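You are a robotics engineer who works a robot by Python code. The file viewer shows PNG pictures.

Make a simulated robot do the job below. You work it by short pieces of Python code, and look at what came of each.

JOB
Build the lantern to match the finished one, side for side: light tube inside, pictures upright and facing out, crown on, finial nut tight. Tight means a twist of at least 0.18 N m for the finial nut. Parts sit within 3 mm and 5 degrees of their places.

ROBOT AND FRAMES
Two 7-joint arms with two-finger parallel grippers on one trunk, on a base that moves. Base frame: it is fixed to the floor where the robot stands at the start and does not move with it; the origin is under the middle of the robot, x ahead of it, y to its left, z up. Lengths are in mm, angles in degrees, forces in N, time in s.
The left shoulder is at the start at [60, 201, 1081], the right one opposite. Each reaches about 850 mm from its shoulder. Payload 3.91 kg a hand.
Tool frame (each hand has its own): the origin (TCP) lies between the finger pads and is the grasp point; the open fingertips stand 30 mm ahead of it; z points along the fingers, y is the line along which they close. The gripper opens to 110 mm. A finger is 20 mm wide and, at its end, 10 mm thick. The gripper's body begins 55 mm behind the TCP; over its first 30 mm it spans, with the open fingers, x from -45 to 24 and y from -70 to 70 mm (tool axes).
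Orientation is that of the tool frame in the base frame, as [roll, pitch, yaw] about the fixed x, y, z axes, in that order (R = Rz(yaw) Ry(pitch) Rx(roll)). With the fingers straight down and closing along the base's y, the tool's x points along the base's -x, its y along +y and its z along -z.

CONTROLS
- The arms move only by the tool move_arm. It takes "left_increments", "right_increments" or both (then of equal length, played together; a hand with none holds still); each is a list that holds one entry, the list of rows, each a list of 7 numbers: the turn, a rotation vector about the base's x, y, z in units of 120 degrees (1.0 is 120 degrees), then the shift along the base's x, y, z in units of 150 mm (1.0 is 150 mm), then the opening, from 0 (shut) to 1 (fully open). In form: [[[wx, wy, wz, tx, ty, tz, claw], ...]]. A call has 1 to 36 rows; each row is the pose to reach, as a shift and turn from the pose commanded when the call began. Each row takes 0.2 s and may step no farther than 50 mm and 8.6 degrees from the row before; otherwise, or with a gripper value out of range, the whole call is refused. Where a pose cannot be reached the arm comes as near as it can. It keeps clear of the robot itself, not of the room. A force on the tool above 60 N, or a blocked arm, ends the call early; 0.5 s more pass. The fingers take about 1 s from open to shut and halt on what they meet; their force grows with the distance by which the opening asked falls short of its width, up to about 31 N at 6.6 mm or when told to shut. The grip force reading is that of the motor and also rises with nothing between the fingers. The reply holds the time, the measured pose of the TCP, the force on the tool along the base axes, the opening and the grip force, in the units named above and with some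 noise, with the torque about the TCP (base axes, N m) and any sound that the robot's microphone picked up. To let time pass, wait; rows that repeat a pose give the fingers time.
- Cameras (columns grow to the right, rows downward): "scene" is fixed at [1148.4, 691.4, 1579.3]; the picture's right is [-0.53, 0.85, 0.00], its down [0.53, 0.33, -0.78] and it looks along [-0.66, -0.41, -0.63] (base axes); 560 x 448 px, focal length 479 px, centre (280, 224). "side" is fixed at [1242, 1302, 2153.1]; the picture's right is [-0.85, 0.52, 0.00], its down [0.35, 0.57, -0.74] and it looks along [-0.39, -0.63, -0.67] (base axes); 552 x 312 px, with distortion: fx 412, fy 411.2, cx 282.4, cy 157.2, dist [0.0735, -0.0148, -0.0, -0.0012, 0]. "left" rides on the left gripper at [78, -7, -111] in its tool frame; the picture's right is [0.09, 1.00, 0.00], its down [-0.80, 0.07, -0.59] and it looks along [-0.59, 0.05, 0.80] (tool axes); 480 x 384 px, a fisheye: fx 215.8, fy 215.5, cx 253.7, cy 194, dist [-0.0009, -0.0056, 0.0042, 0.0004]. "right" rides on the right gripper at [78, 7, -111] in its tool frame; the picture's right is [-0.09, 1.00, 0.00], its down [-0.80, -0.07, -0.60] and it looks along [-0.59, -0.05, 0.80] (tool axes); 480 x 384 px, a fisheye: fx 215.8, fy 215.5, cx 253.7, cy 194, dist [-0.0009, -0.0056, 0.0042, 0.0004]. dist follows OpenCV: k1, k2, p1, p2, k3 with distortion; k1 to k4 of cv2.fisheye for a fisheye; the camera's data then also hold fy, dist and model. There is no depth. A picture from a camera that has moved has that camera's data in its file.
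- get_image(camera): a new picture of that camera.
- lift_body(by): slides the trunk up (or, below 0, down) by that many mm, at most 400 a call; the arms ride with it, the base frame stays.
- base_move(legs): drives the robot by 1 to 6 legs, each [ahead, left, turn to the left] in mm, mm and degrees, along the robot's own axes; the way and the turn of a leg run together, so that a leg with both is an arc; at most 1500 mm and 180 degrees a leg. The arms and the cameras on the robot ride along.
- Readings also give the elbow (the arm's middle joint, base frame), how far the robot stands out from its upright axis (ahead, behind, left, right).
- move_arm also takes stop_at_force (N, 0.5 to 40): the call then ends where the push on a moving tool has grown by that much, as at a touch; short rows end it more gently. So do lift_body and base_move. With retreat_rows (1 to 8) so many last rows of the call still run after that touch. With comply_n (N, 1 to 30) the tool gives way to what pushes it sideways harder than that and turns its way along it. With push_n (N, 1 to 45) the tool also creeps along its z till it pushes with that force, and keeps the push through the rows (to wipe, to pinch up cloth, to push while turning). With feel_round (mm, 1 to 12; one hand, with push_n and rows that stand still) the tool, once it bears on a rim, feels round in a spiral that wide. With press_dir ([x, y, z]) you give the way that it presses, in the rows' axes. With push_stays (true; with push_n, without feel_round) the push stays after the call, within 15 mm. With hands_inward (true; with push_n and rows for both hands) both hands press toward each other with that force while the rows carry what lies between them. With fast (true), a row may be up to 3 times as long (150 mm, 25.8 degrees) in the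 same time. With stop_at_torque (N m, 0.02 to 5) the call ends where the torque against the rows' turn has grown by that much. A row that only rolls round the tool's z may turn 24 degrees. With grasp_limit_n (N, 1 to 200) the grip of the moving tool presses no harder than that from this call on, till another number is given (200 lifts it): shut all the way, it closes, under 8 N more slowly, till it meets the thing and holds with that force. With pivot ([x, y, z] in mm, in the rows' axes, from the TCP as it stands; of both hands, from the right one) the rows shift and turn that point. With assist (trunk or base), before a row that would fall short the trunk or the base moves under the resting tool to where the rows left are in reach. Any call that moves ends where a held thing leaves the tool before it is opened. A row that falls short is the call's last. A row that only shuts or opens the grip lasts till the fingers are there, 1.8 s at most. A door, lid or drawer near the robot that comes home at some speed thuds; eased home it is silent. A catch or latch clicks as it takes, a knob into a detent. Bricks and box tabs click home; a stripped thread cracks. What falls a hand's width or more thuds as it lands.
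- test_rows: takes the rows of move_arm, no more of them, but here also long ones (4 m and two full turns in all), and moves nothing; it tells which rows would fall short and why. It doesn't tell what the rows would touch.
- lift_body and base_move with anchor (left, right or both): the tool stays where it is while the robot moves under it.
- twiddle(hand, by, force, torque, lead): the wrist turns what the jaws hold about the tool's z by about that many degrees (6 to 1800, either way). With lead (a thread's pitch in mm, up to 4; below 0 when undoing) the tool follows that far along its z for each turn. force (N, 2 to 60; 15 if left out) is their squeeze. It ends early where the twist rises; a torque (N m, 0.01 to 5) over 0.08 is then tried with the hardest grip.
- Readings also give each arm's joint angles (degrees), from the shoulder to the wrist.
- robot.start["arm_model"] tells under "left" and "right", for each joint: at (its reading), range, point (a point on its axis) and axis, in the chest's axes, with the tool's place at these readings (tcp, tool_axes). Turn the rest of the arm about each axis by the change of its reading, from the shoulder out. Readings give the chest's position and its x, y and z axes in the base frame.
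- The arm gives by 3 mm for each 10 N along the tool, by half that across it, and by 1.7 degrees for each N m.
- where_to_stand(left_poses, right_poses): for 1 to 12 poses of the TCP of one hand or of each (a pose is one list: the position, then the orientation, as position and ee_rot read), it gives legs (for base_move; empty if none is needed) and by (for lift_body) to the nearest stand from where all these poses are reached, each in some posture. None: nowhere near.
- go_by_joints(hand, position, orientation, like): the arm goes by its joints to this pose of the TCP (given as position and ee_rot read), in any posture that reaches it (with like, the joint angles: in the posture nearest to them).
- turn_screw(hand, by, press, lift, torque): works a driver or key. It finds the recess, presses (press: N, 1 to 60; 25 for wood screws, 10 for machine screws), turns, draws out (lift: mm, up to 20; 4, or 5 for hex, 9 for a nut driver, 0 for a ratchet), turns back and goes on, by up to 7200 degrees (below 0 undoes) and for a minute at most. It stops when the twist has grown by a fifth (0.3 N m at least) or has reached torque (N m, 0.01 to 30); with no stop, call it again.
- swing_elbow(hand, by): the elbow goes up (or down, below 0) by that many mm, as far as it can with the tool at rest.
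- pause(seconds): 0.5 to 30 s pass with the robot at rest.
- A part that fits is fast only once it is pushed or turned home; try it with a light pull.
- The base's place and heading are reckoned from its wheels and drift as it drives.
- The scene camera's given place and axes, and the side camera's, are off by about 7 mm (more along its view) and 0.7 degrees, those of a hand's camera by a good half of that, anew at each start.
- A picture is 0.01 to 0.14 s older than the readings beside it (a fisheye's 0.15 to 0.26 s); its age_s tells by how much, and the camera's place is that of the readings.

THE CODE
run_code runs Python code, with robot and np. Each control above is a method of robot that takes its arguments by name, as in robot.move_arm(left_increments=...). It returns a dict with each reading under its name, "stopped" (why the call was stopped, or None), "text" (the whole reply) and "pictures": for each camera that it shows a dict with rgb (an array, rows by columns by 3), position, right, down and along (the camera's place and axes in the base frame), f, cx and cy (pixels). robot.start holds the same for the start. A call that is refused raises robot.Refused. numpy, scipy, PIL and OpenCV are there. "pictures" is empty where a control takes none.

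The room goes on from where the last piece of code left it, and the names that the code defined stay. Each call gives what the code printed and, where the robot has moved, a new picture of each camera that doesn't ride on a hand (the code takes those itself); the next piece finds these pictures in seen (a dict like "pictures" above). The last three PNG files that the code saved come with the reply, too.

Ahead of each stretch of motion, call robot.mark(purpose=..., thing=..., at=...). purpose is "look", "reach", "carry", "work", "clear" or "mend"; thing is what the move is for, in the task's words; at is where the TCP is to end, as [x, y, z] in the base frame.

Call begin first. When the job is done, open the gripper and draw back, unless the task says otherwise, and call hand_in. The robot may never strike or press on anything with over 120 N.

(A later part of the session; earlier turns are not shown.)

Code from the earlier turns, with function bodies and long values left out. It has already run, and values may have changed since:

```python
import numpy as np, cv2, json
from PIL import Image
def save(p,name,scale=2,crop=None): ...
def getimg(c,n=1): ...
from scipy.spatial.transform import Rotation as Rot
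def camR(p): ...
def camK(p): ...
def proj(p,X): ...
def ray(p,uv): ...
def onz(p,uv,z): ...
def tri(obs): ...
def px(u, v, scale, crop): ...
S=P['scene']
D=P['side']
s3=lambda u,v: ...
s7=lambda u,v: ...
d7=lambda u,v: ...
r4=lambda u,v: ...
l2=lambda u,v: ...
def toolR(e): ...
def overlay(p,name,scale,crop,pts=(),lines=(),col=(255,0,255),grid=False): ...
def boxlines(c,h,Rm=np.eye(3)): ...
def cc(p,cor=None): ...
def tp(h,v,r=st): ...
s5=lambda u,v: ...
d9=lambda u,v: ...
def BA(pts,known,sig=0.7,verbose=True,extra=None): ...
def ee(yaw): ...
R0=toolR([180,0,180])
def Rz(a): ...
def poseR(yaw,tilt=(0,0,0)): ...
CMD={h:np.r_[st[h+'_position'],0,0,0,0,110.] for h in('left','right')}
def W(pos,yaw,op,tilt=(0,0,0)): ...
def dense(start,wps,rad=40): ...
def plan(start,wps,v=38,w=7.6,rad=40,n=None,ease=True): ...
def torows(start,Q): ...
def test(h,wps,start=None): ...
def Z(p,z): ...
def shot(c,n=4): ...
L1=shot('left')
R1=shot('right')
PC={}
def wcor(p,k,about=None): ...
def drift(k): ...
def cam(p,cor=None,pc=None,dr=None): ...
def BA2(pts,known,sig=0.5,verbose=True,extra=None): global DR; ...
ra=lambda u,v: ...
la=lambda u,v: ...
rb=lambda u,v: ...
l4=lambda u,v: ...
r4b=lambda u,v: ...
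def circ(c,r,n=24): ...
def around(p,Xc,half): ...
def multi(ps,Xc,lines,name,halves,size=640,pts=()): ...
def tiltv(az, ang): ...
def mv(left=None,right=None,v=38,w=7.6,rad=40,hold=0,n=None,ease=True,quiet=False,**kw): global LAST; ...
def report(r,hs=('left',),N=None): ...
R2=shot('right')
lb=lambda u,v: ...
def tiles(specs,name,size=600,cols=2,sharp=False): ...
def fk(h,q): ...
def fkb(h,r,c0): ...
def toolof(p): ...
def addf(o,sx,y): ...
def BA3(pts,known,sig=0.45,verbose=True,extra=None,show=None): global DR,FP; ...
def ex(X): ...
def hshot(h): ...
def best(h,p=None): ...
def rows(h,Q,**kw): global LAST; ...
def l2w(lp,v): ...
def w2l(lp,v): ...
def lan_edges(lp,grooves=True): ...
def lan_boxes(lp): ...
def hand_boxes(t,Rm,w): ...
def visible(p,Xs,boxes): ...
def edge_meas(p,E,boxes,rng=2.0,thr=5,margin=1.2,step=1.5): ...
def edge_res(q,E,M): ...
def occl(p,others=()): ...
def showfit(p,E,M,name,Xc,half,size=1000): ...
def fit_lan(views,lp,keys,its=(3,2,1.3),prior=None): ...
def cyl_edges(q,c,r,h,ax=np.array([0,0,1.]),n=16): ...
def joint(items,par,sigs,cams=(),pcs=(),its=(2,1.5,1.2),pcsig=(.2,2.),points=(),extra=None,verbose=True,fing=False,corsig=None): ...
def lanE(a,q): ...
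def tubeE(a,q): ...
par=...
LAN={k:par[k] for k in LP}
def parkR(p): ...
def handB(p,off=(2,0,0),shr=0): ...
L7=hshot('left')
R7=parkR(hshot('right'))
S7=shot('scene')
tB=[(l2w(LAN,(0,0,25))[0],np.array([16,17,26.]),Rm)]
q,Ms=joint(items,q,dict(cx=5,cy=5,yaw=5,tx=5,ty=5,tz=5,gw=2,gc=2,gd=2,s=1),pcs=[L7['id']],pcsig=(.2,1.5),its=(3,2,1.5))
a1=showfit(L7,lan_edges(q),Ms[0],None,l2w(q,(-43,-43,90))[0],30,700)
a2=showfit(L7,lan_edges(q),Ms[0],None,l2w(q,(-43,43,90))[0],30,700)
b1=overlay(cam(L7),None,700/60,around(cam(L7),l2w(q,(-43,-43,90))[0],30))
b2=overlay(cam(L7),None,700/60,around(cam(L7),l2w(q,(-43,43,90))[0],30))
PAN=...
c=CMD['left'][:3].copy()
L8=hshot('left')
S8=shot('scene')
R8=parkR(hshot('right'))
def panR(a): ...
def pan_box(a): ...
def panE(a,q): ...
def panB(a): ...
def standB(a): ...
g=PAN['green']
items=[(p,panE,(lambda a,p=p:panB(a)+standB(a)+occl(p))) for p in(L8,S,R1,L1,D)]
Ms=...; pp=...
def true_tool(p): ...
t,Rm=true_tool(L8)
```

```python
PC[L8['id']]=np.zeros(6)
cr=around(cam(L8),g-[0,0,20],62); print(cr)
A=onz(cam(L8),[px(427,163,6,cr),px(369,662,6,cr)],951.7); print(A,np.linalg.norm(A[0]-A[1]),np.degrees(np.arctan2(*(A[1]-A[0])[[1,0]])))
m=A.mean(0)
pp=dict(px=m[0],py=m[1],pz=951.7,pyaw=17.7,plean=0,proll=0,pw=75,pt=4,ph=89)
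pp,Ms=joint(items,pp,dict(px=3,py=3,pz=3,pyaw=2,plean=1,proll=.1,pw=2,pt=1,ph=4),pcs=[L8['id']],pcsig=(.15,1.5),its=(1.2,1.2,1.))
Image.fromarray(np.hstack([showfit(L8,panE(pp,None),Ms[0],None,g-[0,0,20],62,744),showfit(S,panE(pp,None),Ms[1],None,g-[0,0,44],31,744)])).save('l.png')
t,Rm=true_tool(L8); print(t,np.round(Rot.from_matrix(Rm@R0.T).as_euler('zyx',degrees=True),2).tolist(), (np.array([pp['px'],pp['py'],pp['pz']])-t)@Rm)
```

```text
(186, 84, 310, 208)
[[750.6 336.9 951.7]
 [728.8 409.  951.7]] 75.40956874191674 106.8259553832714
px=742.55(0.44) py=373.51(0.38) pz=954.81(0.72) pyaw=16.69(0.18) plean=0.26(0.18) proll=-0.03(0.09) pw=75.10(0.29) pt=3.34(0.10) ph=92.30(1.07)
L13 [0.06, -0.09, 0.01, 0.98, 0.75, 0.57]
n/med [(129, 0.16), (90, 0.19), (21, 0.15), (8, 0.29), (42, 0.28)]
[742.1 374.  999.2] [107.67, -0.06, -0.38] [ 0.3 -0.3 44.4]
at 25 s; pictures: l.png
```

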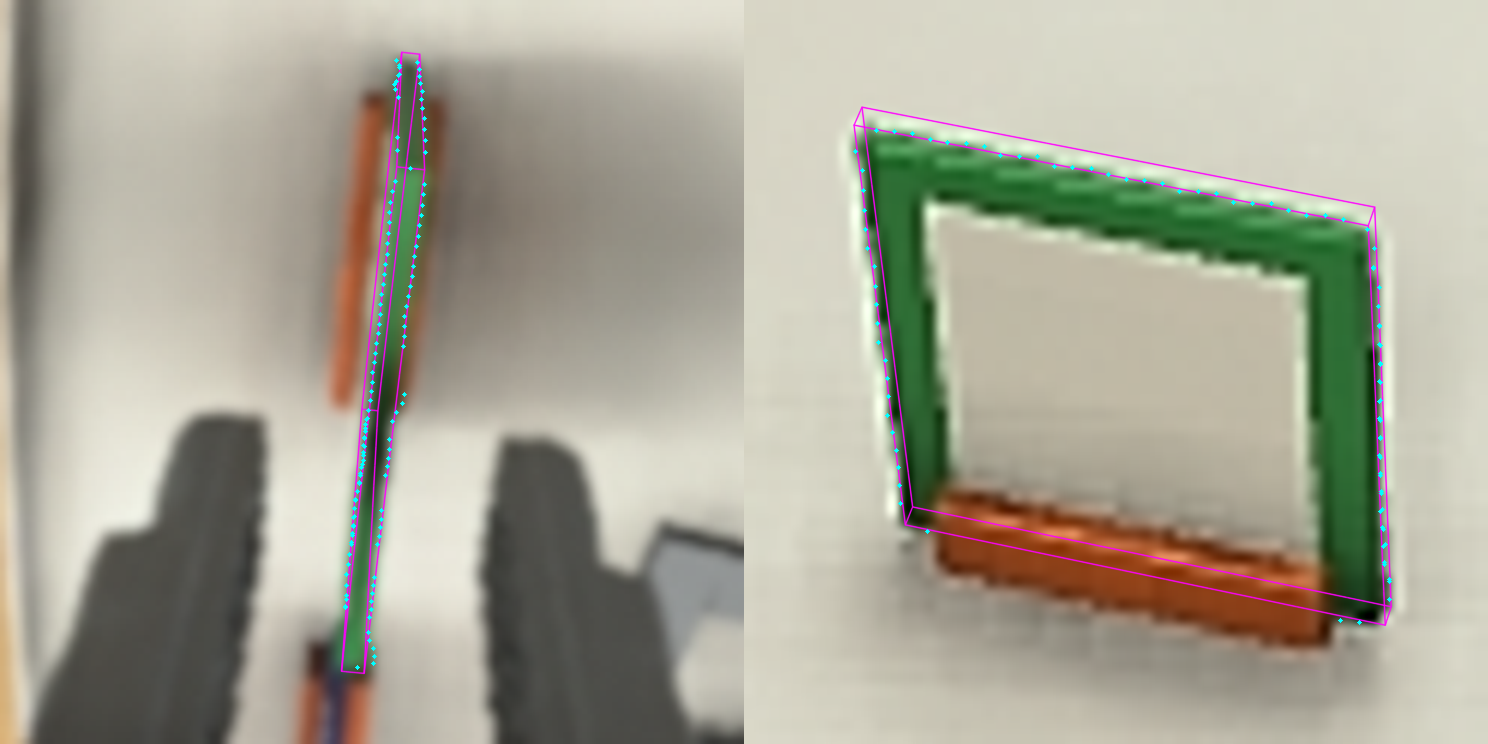

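```python
c=CMD['left'].copy(); gp=np.array([c[0]-0.6,c[1]-0.4,959.5]); tl=(0.35,0,0)
robot.mark(purpose="reach",thing="green mushroom panel",at=gp.tolist())
Q=np.array([W(Z(gp,986),107.3,22,tl),W(Z(gp,970),107.1,18,tl),W(Z(gp,962),107.1,16,tl),W(gp,107.1,16,tl),W(gp,107.1,0,tl)])
rows('left',Q,grasp_limit_n=200)
L9=hshot('left'); best('left',L9); S9=shot('scene')
c1=tiles([(L9,(250,165),100),(S9,(243,330),45)],'l.png',750)
```

```text
t 27.6 rows 5 stopped None
  left [741.8, 371.9, 960.5] err [ 0.  -1.8  1. ] [-0.19, 0.15, -0.1] F [0.0, -0.8, 1.7] T [0.02, 0.0, -0.02] w 3.0 g 31.3 q [8.2, 48.8, -11.5, 57.3, -11.6, 69.4, 95.3]
  TEXT: ["left joints allow a turn about the tool's z of: [290.0, -100.0]"]
  poses [[741.8, 371.9, 960.5], [741.2, 372.4, 962.1], [741.8, 370.8, 960.6]] mean [741.6 371.7 961. ]
at 28 s; pictures: scene, side, l.png
```

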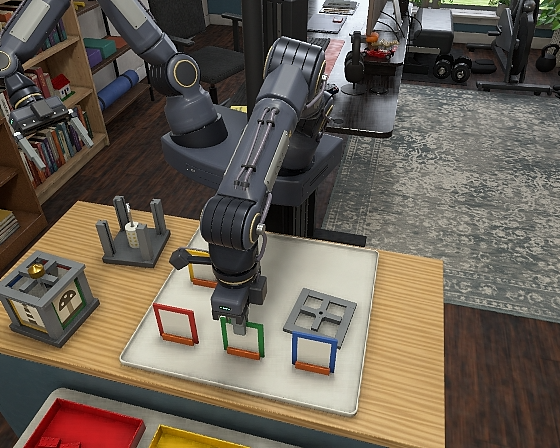

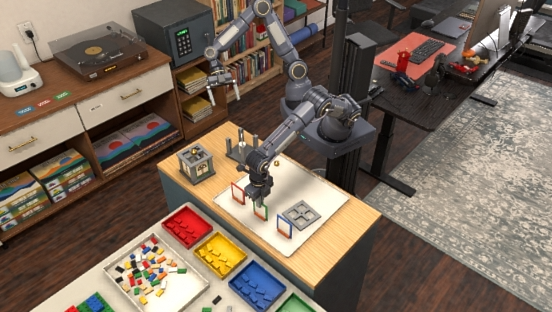

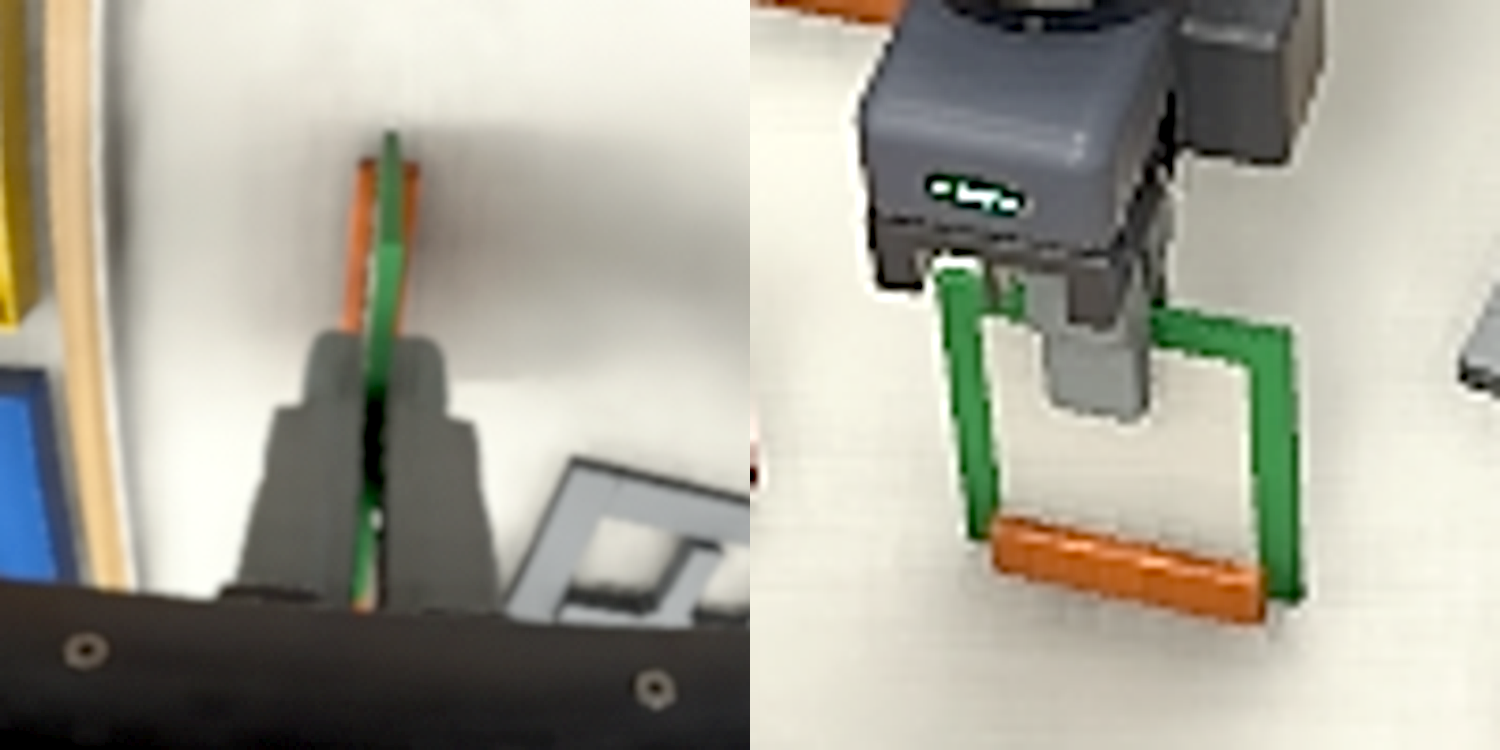

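```python
def slot(face): # centre of the grooves on the side that faces this way (lantern axes)
    a=np.radians(face); return l2w(LAN,(LAN['gc']*np.cos(a),LAN['gc']*np.sin(a),0))[0]
sg=slot(90); tgt=sg+[-0.6,1.0,0]
robot.mark(purpose="carry",thing="green mushroom panel",at=Z(sg,973).tolist())
c=CMD['left'].copy(); tl2=(0,-0.3,0)
mv(left=[W(Z(c,1098),107.1,0,tl),W(Z(tgt,1094),22.2,0,tl2),W(Z(tgt,1071),22.2,0,tl2)],rad=[32,16],hold=1)
def look3():
    l=hshot('left'); best('left',l); return l,parkR(hshot('right')),shot('scene'),shot('side')
LA,RA,SA,DA=look3()
c1=tiles([(LA,(250,150),110),(RA,(268,185),60),(SA,(135,205),50),(DA,(243,130),35)],'l.png',750)
```

```text
t 32.2 rows 18 stopped None
  left [607.5, 51.1, 1071.9] err [-2.8  1.4  0.9] [0.05, 0.43, 0.1] F [-0.1, 0.1, -0.8] T [0.0, 0.0, -0.01] w 3.0 g 30.9 q [-20.0, 33.0, 10.9, 86.2, -24.3, 73.3, 61.7]
  poses [[607.5, 51.1, 1071.9], [608.3, 50.2, 1073.2], [608.2, 48.6, 1073.3]] mean [ 608.    49.9 1072.8]
at 32 s; pictures: scene, side, l.png
```

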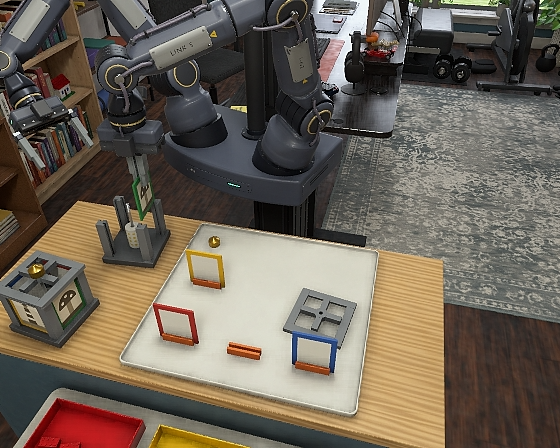

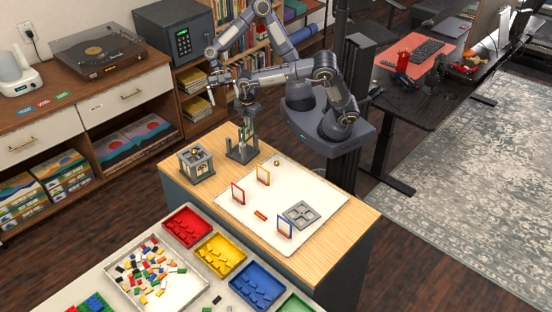

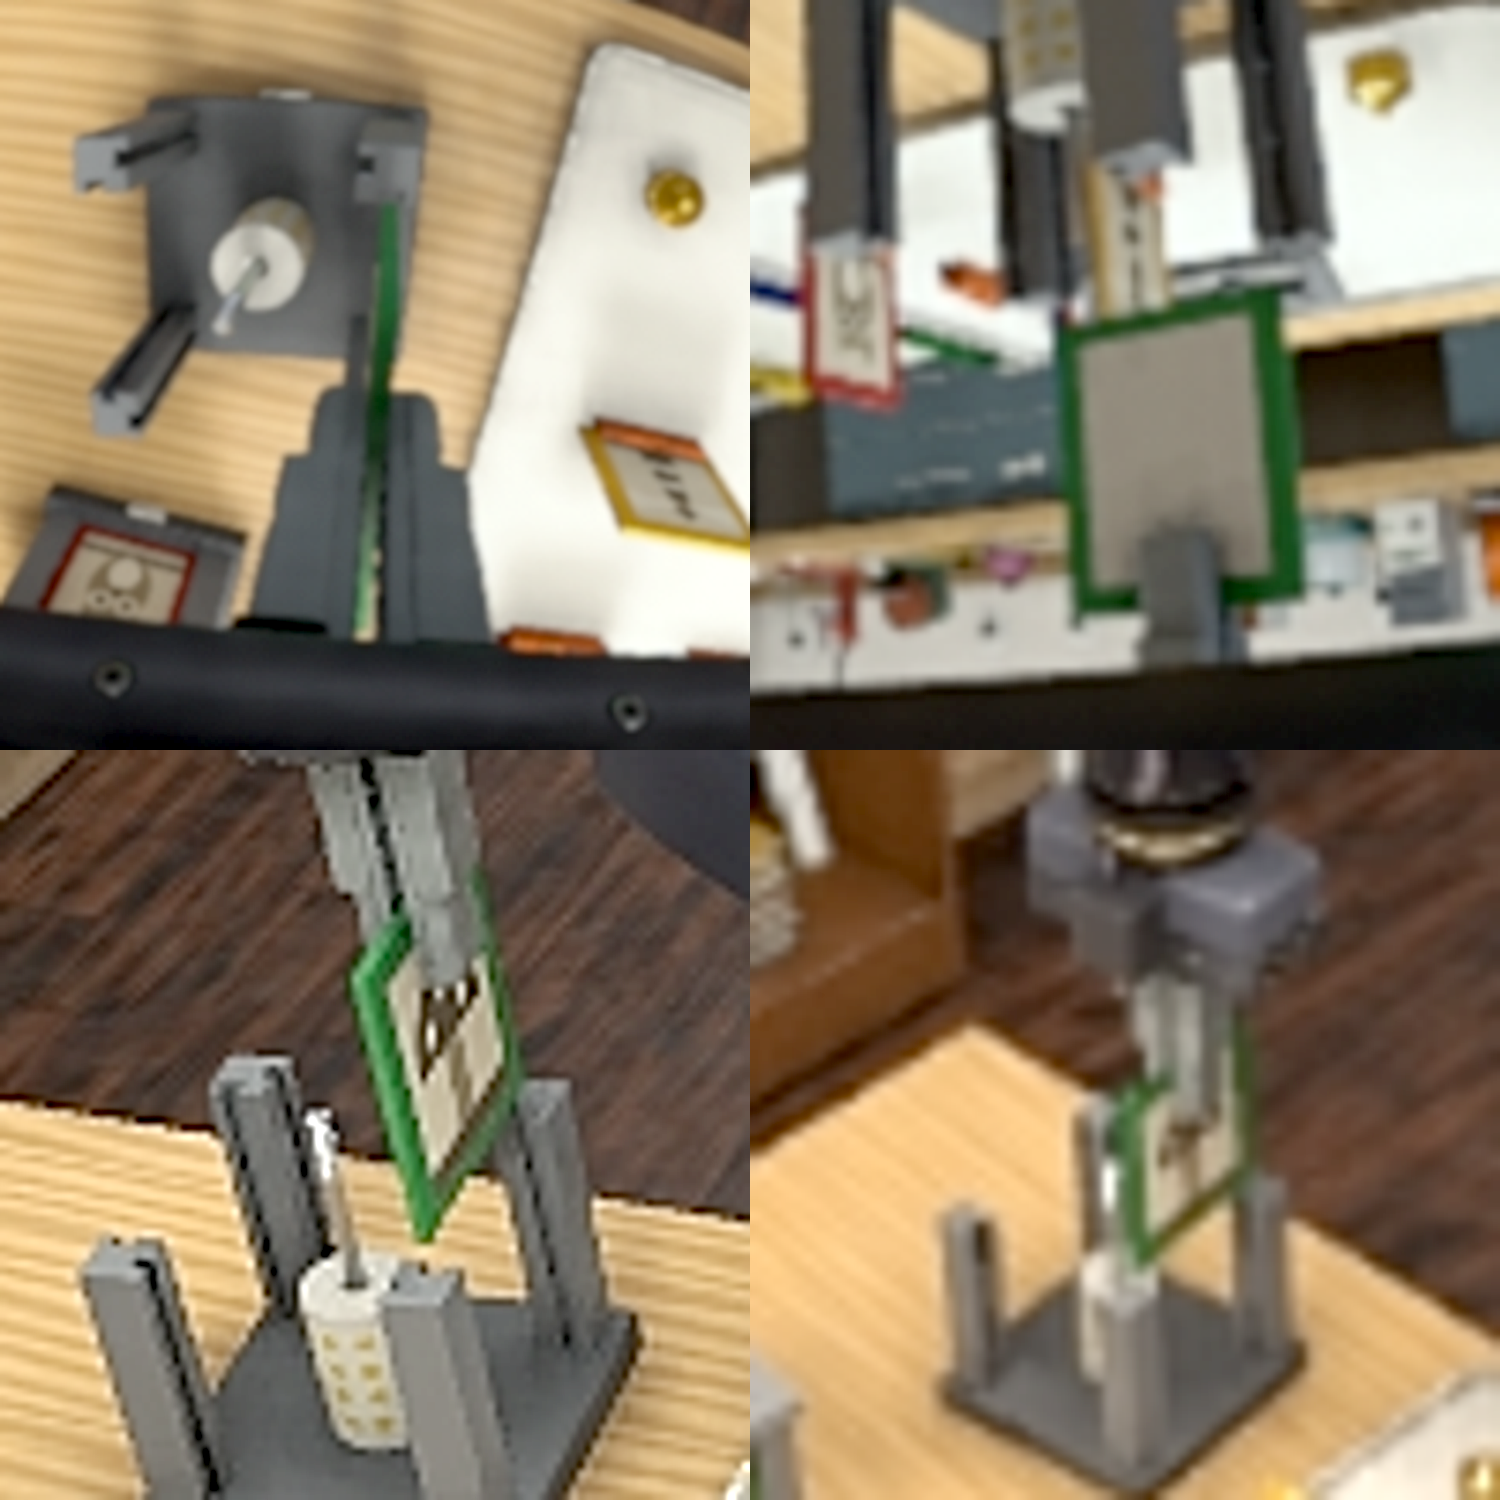

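```python
def sil_edges(c,h,Rm,q):
    o=(np.asarray(q['position'])-c)@Rm; E=[]; on=[]
    for ax in range(3):
        j,k=[(1,2),(0,2),(0,1)][ax]
        for sj in(-1,1):
            for sk in(-1,1):
                A=np.zeros(3);A[j]=sj*h[j];A[k]=sk*h[k];B=A.copy();A[ax]=-h[ax];B[ax]=h[ax]
                E.append((c+Rm@A,c+Rm@B)); on.append((sj*o[j]>h[j])!=(sk*o[k]>h[k]))
    return np.array(E),np.array(on)
def mk_panE(p,a0,endtop=False):
    on=sil_edges(*pan_box(a0),cam(p))[1]
    return lambda a,q:sil_edges(*pan_box(a),q)[0][on]
PLACED=[]
tubeBox=lambda a:[(l2w(a,(0,0,25))[0],np.array([16,16,26.]),Rz(a['yaw']))]
def placedB(a):
    return [(l2w(a,(45*np.cos(np.radians(f)),45*np.sin(np.radians(f)),45))[0],np.array([3,38,45.]),Rz(a['yaw']+f)) for f in PLACED]
def fit_panel(views,face,pp0=None,drop=8.5,offx=0,its=(2.5,1.8,1.2,1.2),freelan=True,size=True,show=True):
    l=views[0]; a=dict(LAN); a.update(PSIZE)
    PC[l['id']]=np.array([0,0,0,1.,0,0])
    grow=lambda a:[(c,h+1,Rm) for c,h,Rm in [pan_box(a)]]
    def setpan():
        t,Rm=true_tool(l); top=t+Rm@np.array([offx,0,drop]); y=Rm[:,1]
        yaw=np.degrees(np.arctan2(y[1],y[0])); tgt=LAN['yaw']+face; yaw=tgt+(yaw-tgt+90)%180-90
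        a.update(px=top[0],py=top[1],pz=top[2],pyaw=yaw,plean=0,proll=0)
    setpan()
    def hB(shr=0):
        t,Rm=true_tool(l); return [(c,h-shr,M) for c,h,M in hand_boxes(t,Rm,5)]
    lanit=lambda p:(p,lanE,lambda a:lan_boxes(a)+tubeBox(a)+placedB(a)+grow(a)+hB()+occl(R2))
    a,_=joint([lanit(p) for p in views[:3]],a,dict(cx=3,cy=3,yaw=3) if freelan else dict(cx=.01),pcs=[l['id']],pcsig=(.2,2.5),its=(4,2.5,1.5),verbose=False)
    setpan()
    if pp0: a.update(pp0)
    items=[lanit(p) for p in views[:3]]+[(p,mk_panE(p,a),lambda a:lan_boxes(a)+placedB(a)+hB(0.5)+occl(R2)) for p in views]
    sg=dict(cx=3,cy=3,yaw=3,px=3,py=3,pz=3,pyaw=1,plean=.7,proll=1)
    if size: sg.update(pw=.5,pt=.3,ph=1.5)
    a,Ms=joint(items,a,sg,pcs=[l['id']],pcsig=(.2,2.5),its=its)
    c,h,Rm=pan_box(a); Rf=Rz(a['yaw']+face); s0=l2w(a,(LAN['gc']*np.cos(np.radians(face)),LAN['gc']*np.sin(np.radians(face)),0))[0]
    bot=c-Rm[:,2]*h[2]; ends=[(bot+s*Rm[:,1]*h[1]-s0)@Rf for s in(-1,1)]
    print('bottom centre (out,along,up)',np.round((bot-s0)@Rf,2).tolist(),'ends',np.round(ends,2).tolist(),'top',np.round((c+Rm[:,2]*h[2]-s0)@Rf,2).tolist(),'dyaw %.2f'%(a['pyaw']-a['yaw']-face))
    t,Rt=true_tool(l); print('true tool',t,'panel top in tool',np.round((c+Rm[:,2]*h[2]-t)@Rt,2).tolist(),'normal in tool',np.round(np.degrees(Rm[:,0]@Rt),2).tolist(),'up in tool',np.round(np.degrees(Rm[:,2]@Rt),2).tolist())
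    if show:
        ims=[]
        for i,(p,hh) in enumerate(zip(views,(62,42,36,22))):
            M=np.vstack([Ms[3+i]]+([Ms[i]] if i<3 else [])); E=list(panE(a,None))+[e for e in lan_edges(a) if abs(e[0][2]-e[1][2])<1 and e[0][2]>950]
            ims.append(cv2.resize(showfit(p,E,M,None,c-[0,0,(25 if i==0 else 12)],hh,750),(750,750)))
        while len(ims)<4: ims.append(ims[0]*0)
        Image.fromarray(np.vstack([np.hstack(ims[:2]),np.hstack(ims[2:])])).save('l.png')
    return a,s0,bot
PSIZE=dict(pw=75.,pt=4.,ph=88.5)
a,s0,bot=fit_panel([LA,RA,SA,DA],90,offx=-1.5)
```

```text
cx=627.96(0.07) cy=6.90(0.11) yaw=22.33(0.08) px=612.69(0.46) py=48.09(0.39) pz=1063.52(0.84) pyaw=112.75(0.34) plean=-0.38(0.18) proll=-0.12(0.44) pw=74.85(0.39) pt=3.55(0.25) ph=88.50(0.87)
L16 [0.05, -0.14, 0.06, 2.48, -1.39, -2.48]
n/med [(353, 0.17), (376, 0.17), (348, 0.1), (59, 0.17), (59, 0.26), (42, 0.16), (14, 0.44)]
bottom centre (out,along,up) [-0.5, -1.72, 99.83] ends [[-0.23, -39.14, 99.91], [-0.77, 35.7, 99.75]] top [-1.09, -1.53, 188.33] dyaw 0.41
true tool [ 610.9   47.3 1071.1] panel top in tool [-1.95, -0.01, 7.56] normal in tool [0.2, 57.29, -0.33] up in tool [0.02, -0.34, -57.29]
at 32 s; pictures: l.png
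```

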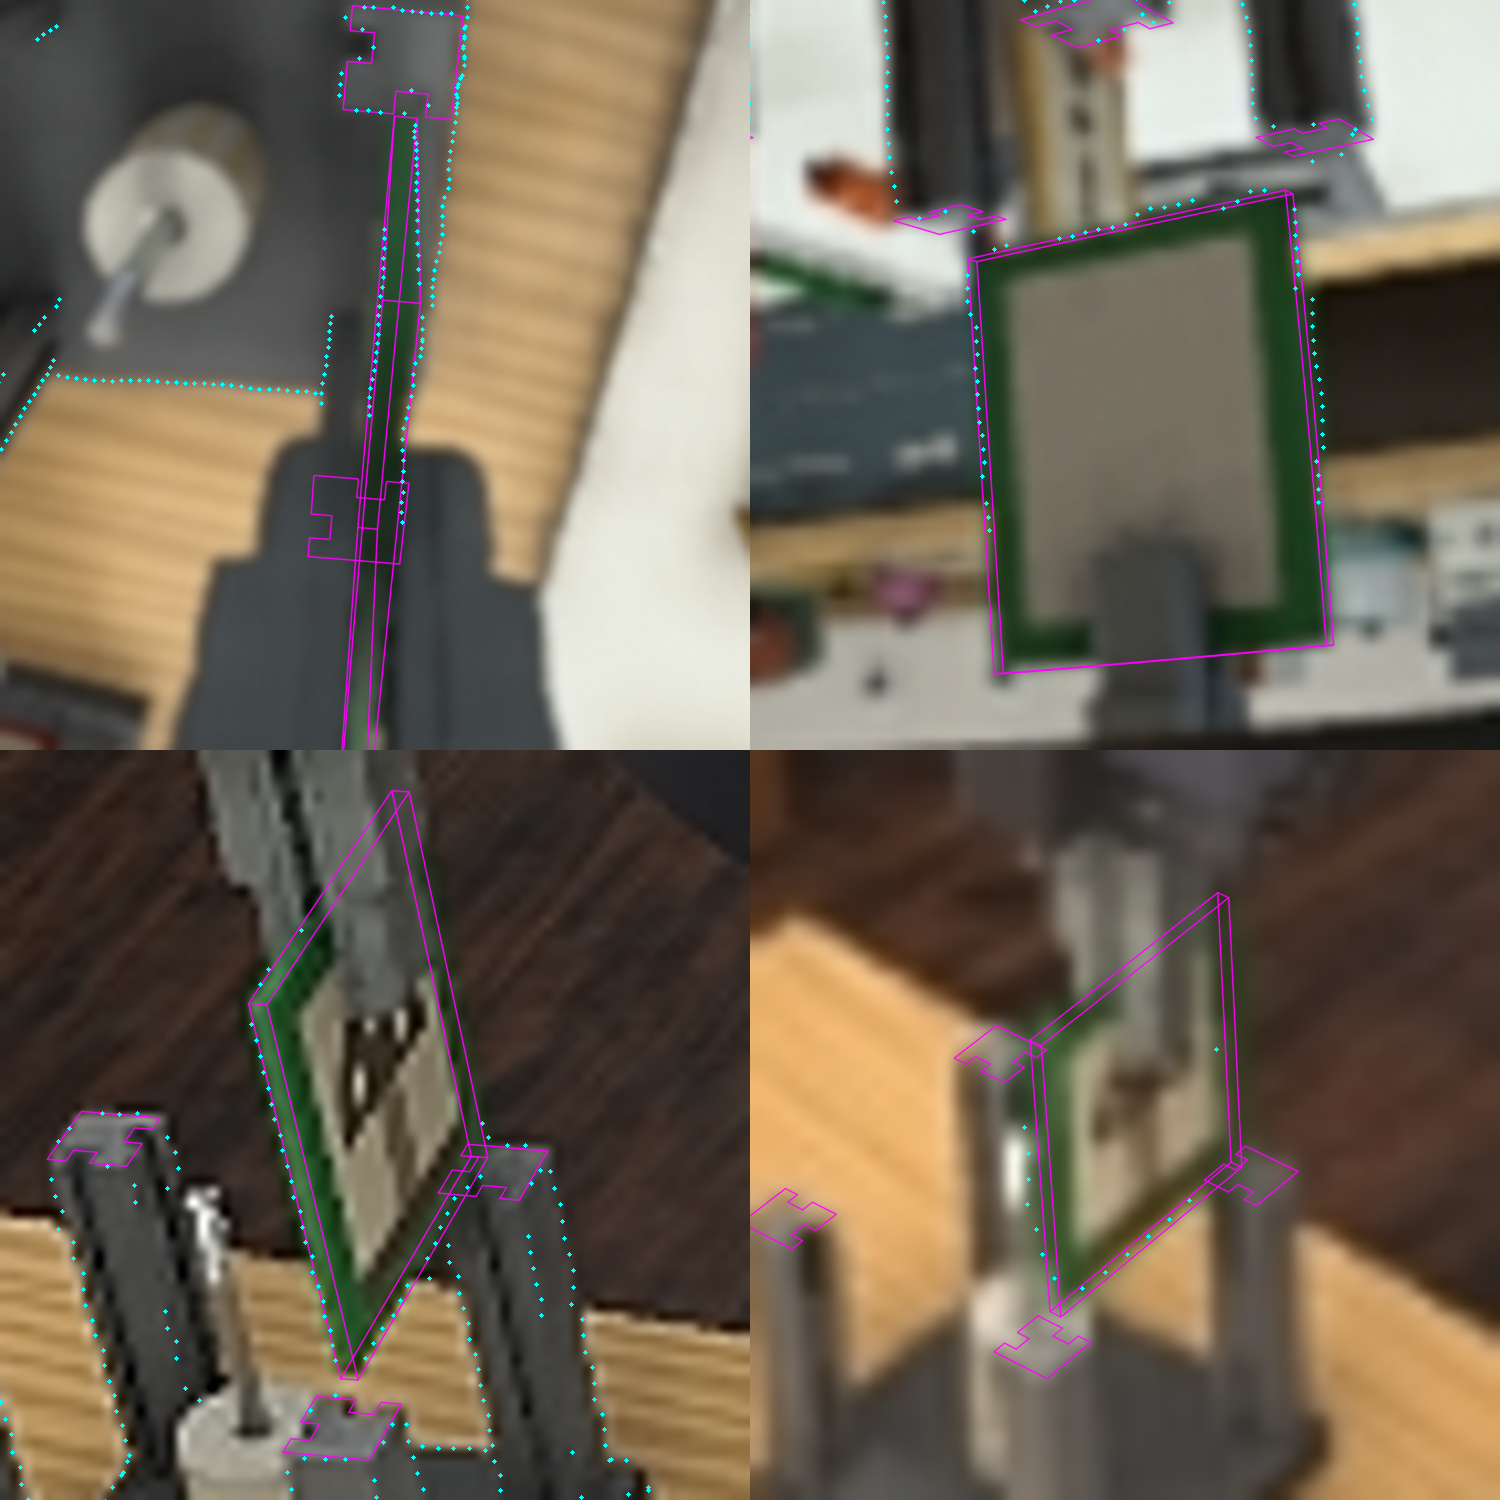

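```python
R2c=wcor(R2,PC['R2'])
def parkR(p):
    for k in('position','right','down','along'): p[k]=R2c[k]
    return p
import inspect
def fit_panel(views,face,pp0=None,drop=8.5,offx=0,its=(2.5,1.8,1.2,1.2),size=True,show=True,off0=(2,-1,-1)):
    l=views[0]; a=dict(LAN); a.update(PSIZE); rid=views[1]['id']
    PC[l['id']]=np.r_[0,0,0,off0].astype(float)
    if rid!='R2': PC[rid]=np.zeros(6)
    pcs=[l['id']]+([rid] if rid!='R2' else [])
    exr=lambda a,cor,pc:(pc[rid]/np.repeat([.05,.4],3) if rid!='R2' else [0])
    grow=lambda a:[(c,h+1,Rm) for c,h,Rm in [pan_box(a)]]
    def setpan():
        t,Rm=true_tool(l); top=t+Rm@np.array([offx,0,drop]); y=Rm[:,1]
        yaw=np.degrees(np.arctan2(y[1],y[0])); tgt=LAN['yaw']+face; yaw=tgt+(yaw-tgt+90)%180-90
        a.update(px=top[0],py=top[1],pz=top[2],pyaw=yaw,plean=0,proll=0)
    setpan()
    def hB(shr=0):
        t,Rm=true_tool(l); return [(c,h-shr,M) for c,h,M in hand_boxes(t,Rm,5)]
    lanit=lambda p:(p,lanE,lambda a:lan_boxes(a)+tubeBox(a)+placedB(a)+grow(a)+hB()+occl(R2))
    a,_=joint([lanit(p) for p in views[:3]],a,dict(cx=3,cy=3,yaw=3),pcs=pcs,pcsig=(.2,2.5),its=(4,2.5,1.5),verbose=False,extra=exr)
    setpan()
    if pp0: a.update(pp0)
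    items=[lanit(p) for p in views[:3]]+[(p,mk_panE(p,a),lambda a:lan_boxes(a)+placedB(a)+hB(0.5)+occl(R2)) for p in views]
    sg=dict(cx=3,cy=3,yaw=3,px=3,py=3,pz=3,pyaw=.5,plean=.5,proll=.6)
    if size: sg.update(pw=.5,pt=.3,ph=1.5)
    a,Ms=joint(items,a,sg,pcs=pcs,pcsig=(.2,2.5),its=its,extra=exr)
    c,h,Rm=pan_box(a); Rf=Rz(a['yaw']+face); s0=l2w(a,(LAN['gc']*np.cos(np.radians(face)),LAN['gc']*np.sin(np.radians(face)),0))[0]
    bot=c-Rm[:,2]*h[2]; ends=[(bot+s*Rm[:,1]*h[1]-s0)@Rf for s in(-1,1)]
    print('bottom centre (out,along,up)',np.round((bot-s0)@Rf,2).tolist(),'ends',np.round(ends,2).tolist(),'top',np.round((c+Rm[:,2]*h[2]-s0)@Rf,2).tolist(),'dyaw %.2f'%(a['pyaw']-a['yaw']-face))
    t,Rt=true_tool(l); print('true tool',t,'true-cmd',t-CMD['left'][:3],'panel top in tool',np.round((c+Rm[:,2]*h[2]-t)@Rt,2).tolist(),'normal in tool',np.round(np.degrees(Rm[:,0]@Rt),2).tolist(),'up in tool',np.round(np.degrees(Rm[:,2]@Rt),2).tolist())
    if show:
        ims=[]
        for i,(p,hh) in enumerate(zip(views,(62,42,36,22))):
            M=np.vstack([Ms[3+i]]+([Ms[i]] if i<3 else [])); E=list(panE(a,None))+[e for e in lan_edges(a) if abs(e[0][2]-e[1][2])<1 and e[0][2]>950]
            ims.append(cv2.resize(showfit(p,E,M,None,c-[0,0,(15 if i==0 else 12)]+(Rt[:,0]*10 if i==0 else 0),hh,750),(750,750)))
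        while len(ims)<4: ims.append(ims[0]*0)
        Image.fromarray(np.vstack([np.hstack(ims[:2]),np.hstack(ims[2:])])).save('l.png')
    return a,s0,bot
d=(s0-bot)[:2]; print(d)
c=CMD['left'].copy(); p1=c[:3]+[d[0],d[1],-6.5]
rows('left',np.array([W(c[:3]+[d[0],d[1],-3.5],21.9,0,tl2),W(p1,21.9,0,tl2),W(p1,21.9,0,tl2)]))
LA,RA,SA,DA=look3()
a,s0,bot=fit_panel([LA,RA,SA,DA],90,offx=-1.9,drop=7.6)
```

```text
[-1.8 -0.2]
t 32.9 rows 3 stopped None
  left [606.5, 49.8, 1066.3] err [-2.   0.3  1.8] [0.15, 0.47, 0.4] F [-0.3, -0.1, -0.9] T [-0.01, 0.04, 0.01] w 3.0 g 31.0 q [-19.9, 33.1, 10.8, 87.3, -24.4, 72.1, 62.0]
  poses [[606.5, 49.8, 1066.3], [606.3, 49.8, 1066.8], [605.5, 48.8, 1066.7]] mean [ 606.1   49.5 1066.6]
cx=628.13(0.13) cy=7.17(0.15) yaw=22.30(0.08) px=611.68(0.41) py=49.63(0.37) pz=1059.30(0.94) pyaw=112.69(0.27) plean=-0.40(0.17) proll=0.18(0.38) pw=75.15(0.41) pt=3.58(0.23) ph=88.42(0.96)
L18 [-0.09, -0.15, 0.09, 3.45, -0.35, -0.09]
R19 [0.03, 0.03, -0.01, 0.05, 0.06, 0.37]
n/med [(341, 0.17), (372, 0.17), (342, 0.1), (60, 0.21), (58, 0.31), (41, 0.17), (21, 0.49)]
bottom centre (out,along,up) [1.14, -0.6, 95.7] ends [[1.39, -38.18, 95.58], [0.88, 36.97, 95.82]] top [0.52, -0.89, 184.12] dyaw 0.39
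true tool [ 609.1   48.4 1066.7] true-cmd [ 0.6 -1.1  2.2] panel top in tool [-2.8, 0.17, 7.4] normal in tool [0.22, 57.29, -0.36] up in tool [-0.31, -0.36, -57.29]
at 33 s; pictures: scene, side, l.png
```

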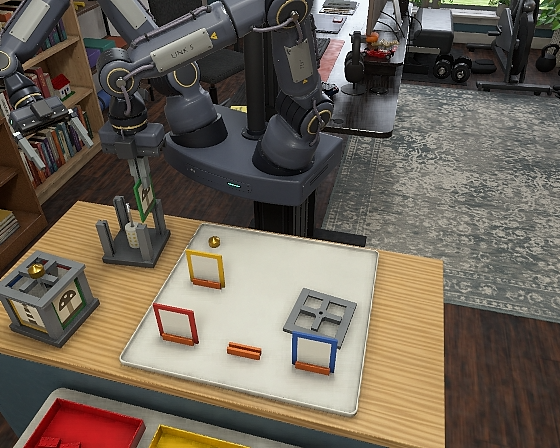

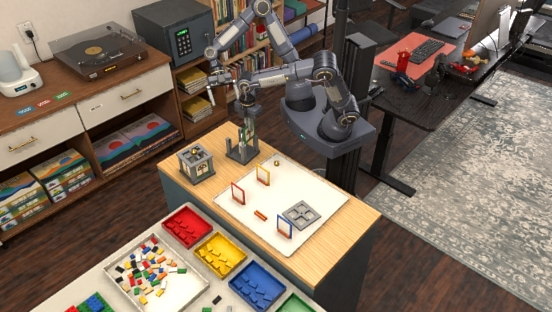

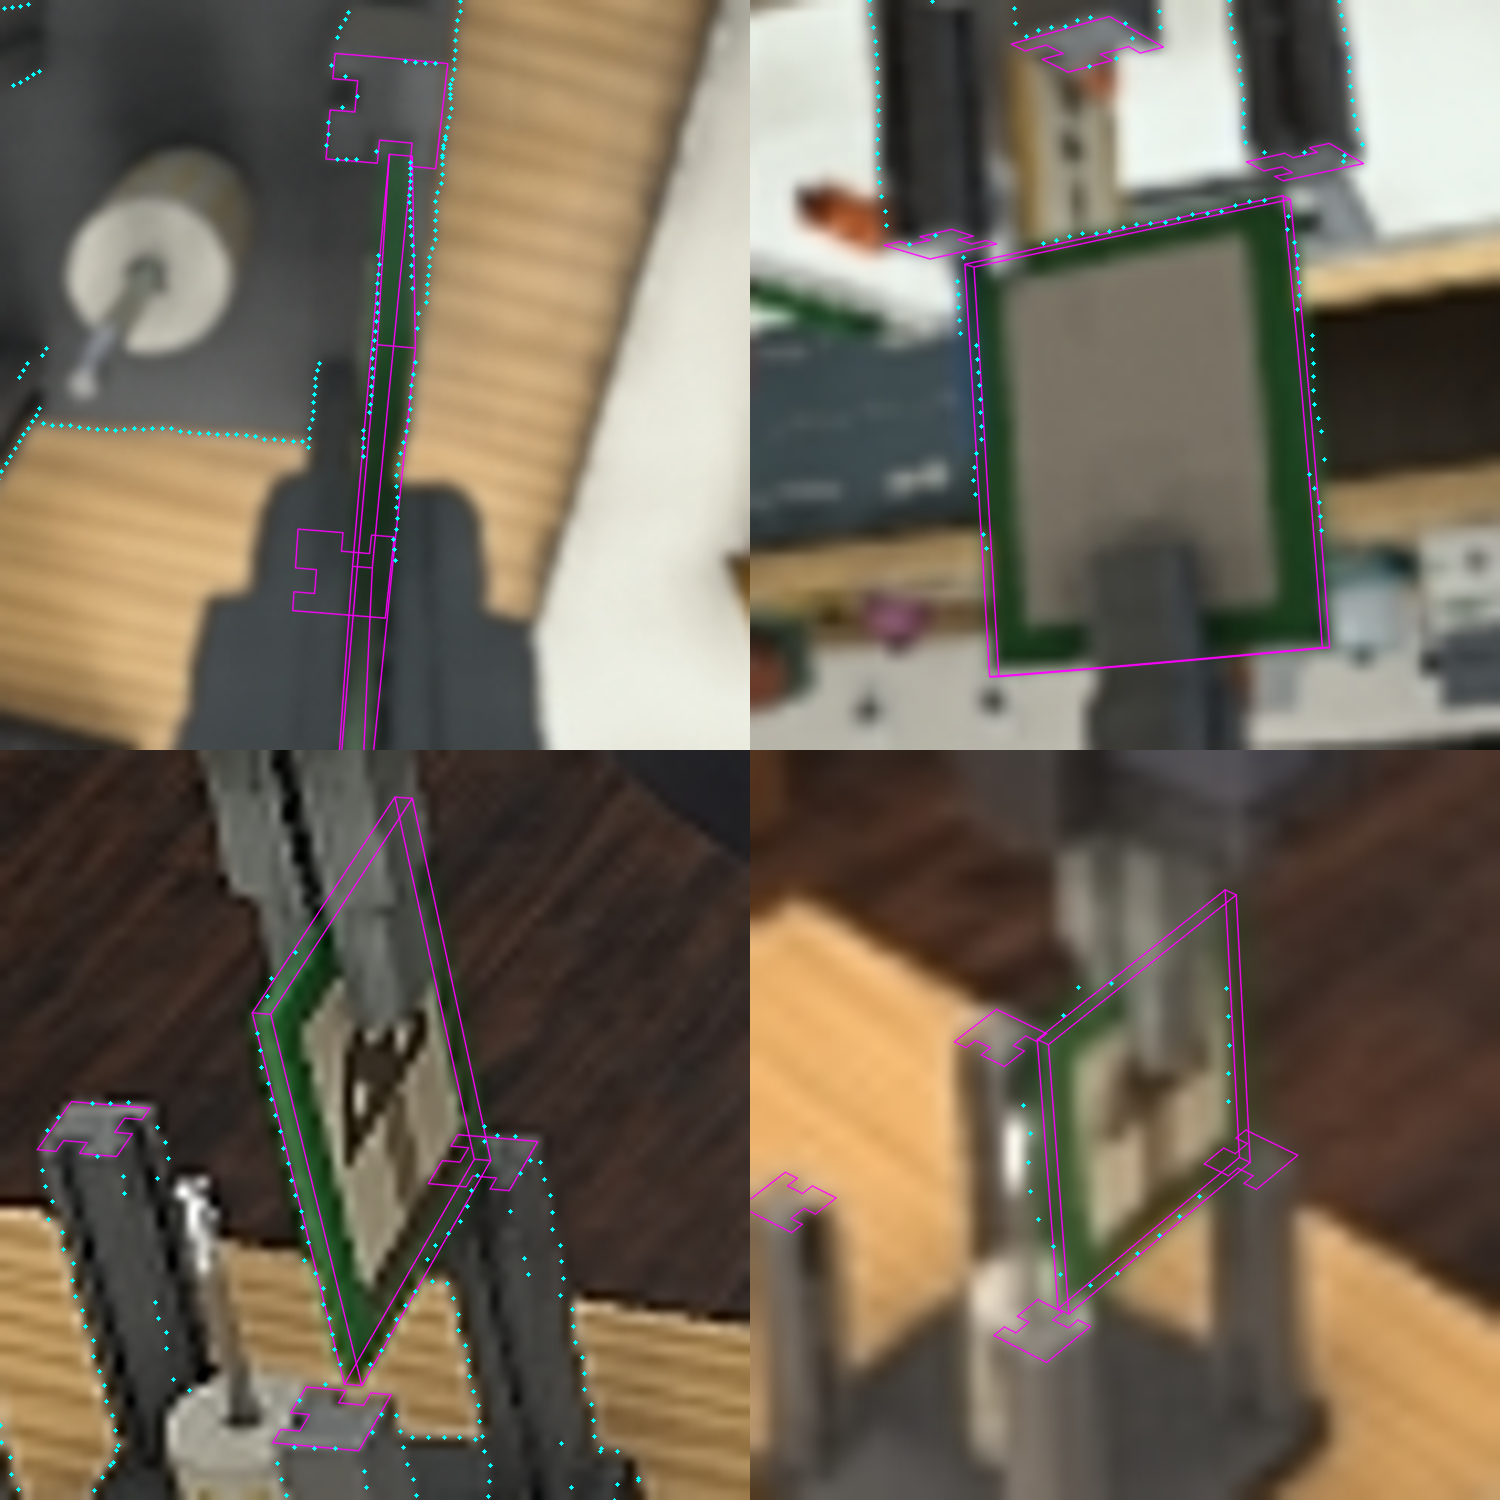

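```python
KEEP={'g2':(LA,RA,SA,DA)}
def rect(p,origin,e1,e2,n1,n2,res=0.05,gam=None):
    q=cam(p); u=np.arange(-n1,n1,res); v=np.arange(-n2,n2,res); U,V=np.meshgrid(u,v)
    uv=proj(q,(origin+U[...,None]*e1+V[...,None]*e2).reshape(-1,3)).reshape(U.shape+(2,)).astype(np.float32)
    im=cv2.remap(p['rgb'],uv[...,0],uv[...,1],cv2.INTER_CUBIC).astype(float)
    lo,hi=gam or np.percentile(im,[0.5,92]); im=(np.clip((im-lo)/(hi-lo),0,1)*255).astype(np.uint8).copy()
    return im,(lambda Xw:(int(((Xw-origin)@e1+n1)/res),int(((Xw-origin)@e2+n2)/res)))
def groove_view(l,a,name='r.png'):
    t,Rt=true_tool(l); c,h,Rm=pan_box(a); e2=-Rt[:,0].copy(); e2[2]=0; e2/=np.linalg.norm(e2); e1=np.array([-e2[1],e2[0],0])
    o=Z(c-e2*40,a['z']+a['H']); im,T=rect(l,o,e1,e2,18,18); im2=im.copy()
    for A,B in lan_edges(a):
        if A[2]>950 and B[2]>950: cv2.line(im2,T(A),T(B),(255,0,255),1)
    Image.fromarray(np.hstack([im,im2])).save(name)
groove_view(LA,a)
Image.fromarray(showfit(LA,lan_edges(a),[],None,l2w(a,(0,0,40))[0],70,1260)).save('l.png')
```

```text
at 33 s; pictures: r.png, l.png
```

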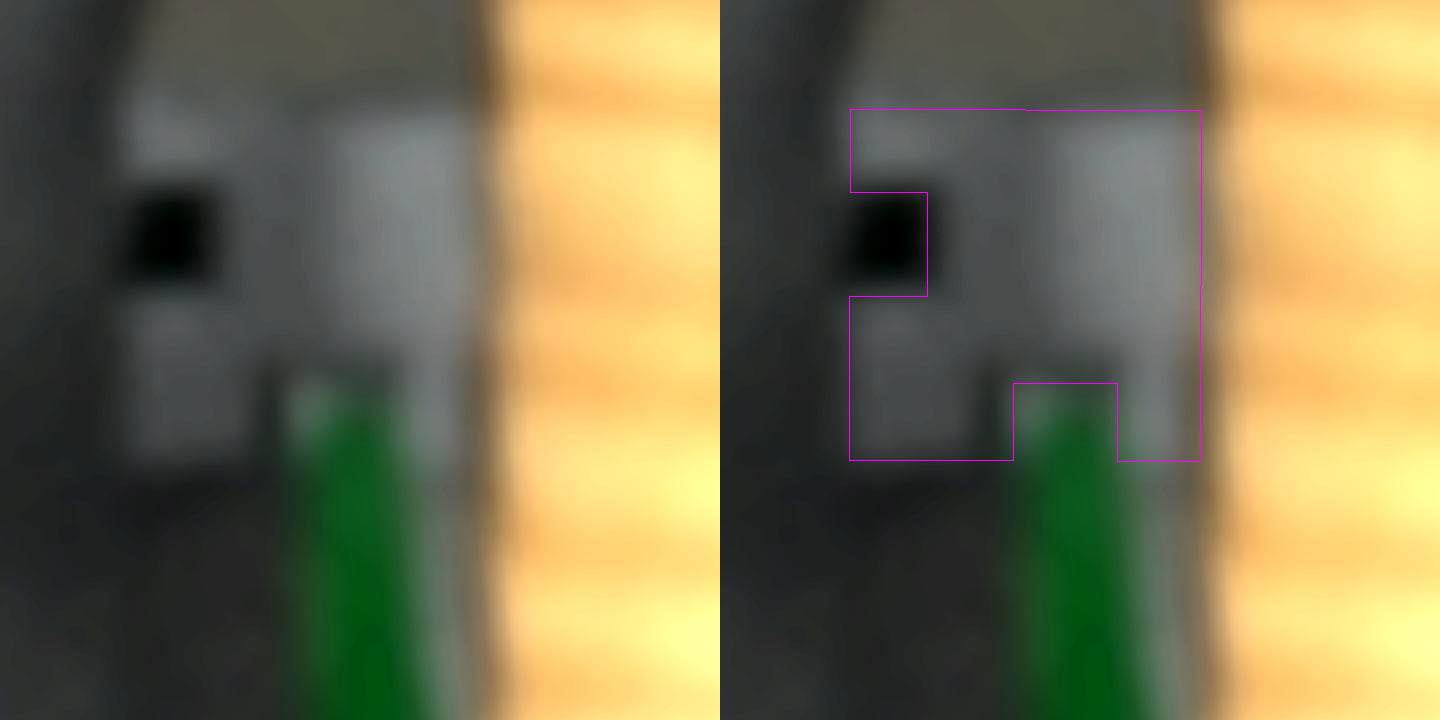

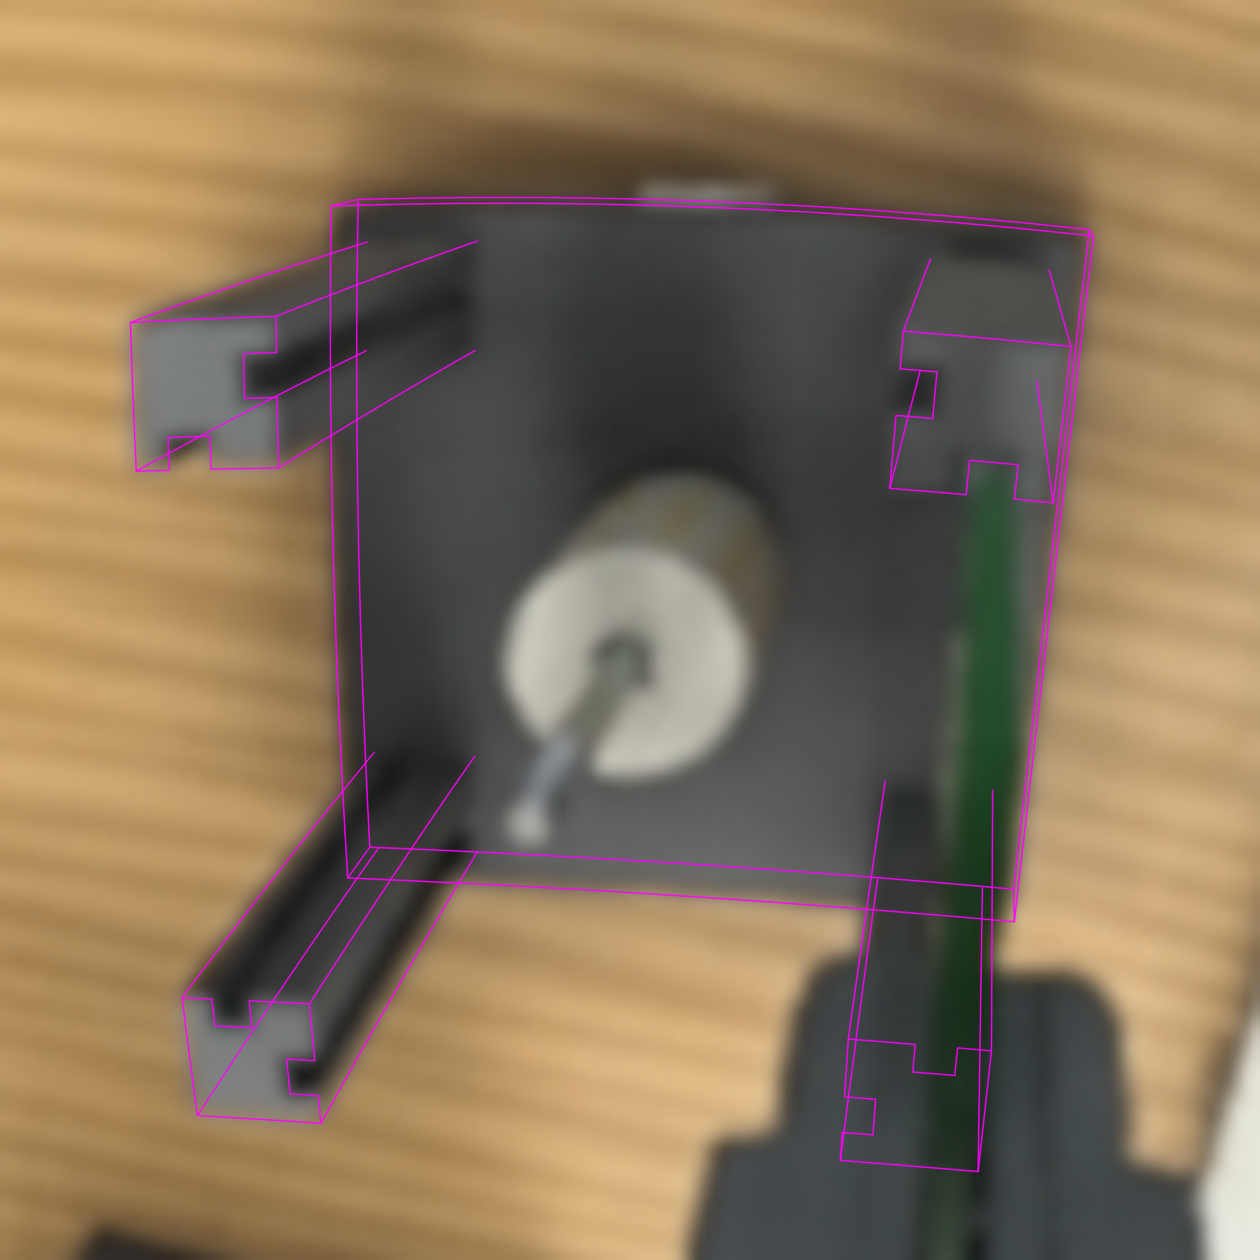

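```python
def nvec(face): a_=np.radians(LAN['yaw']+face); return np.array([np.cos(a_),np.sin(a_),0]),np.array([-np.sin(a_),np.cos(a_),0])
n_,al_=nvec(90)
c=CMD['left'].copy(); p1=c[:3]-1.0*n_+0.1*al_
Q=np.array([W(p1+[0,0,-d],21.75,0,tl2) for d in(0.5,2,4,6,8,10,13,17)])
r=rows('left',Q,stop_at_force=3)
LA,RA,SA,DA=look3()
c1=tiles([(LA,(250,130),70),(RA,(268,165),50)],'l.png',750)
```

```text
t 34.9 rows 8 stopped None
  left [606.1, 48.9, 1048.5] err [-2.7  0.4  1. ] [0.02, 0.52, 0.15] F [0.5, -0.2, -0.9] T [0.01, -0.01, 0.0] w 3.0 g 31.1 q [-19.6, 34.5, 10.3, 88.7, -25.0, 69.5, 62.0]
  TEXT: ["left joints allow a turn about the tool's z of: [260.0, -170.0]"]
  poses [[606.1, 48.9, 1048.5], [607.1, 48.8, 1048.4], [607.8, 47.9, 1048.5]] mean [ 607.    48.5 1048.5]
at 35 s; pictures: scene, side, l.png
```

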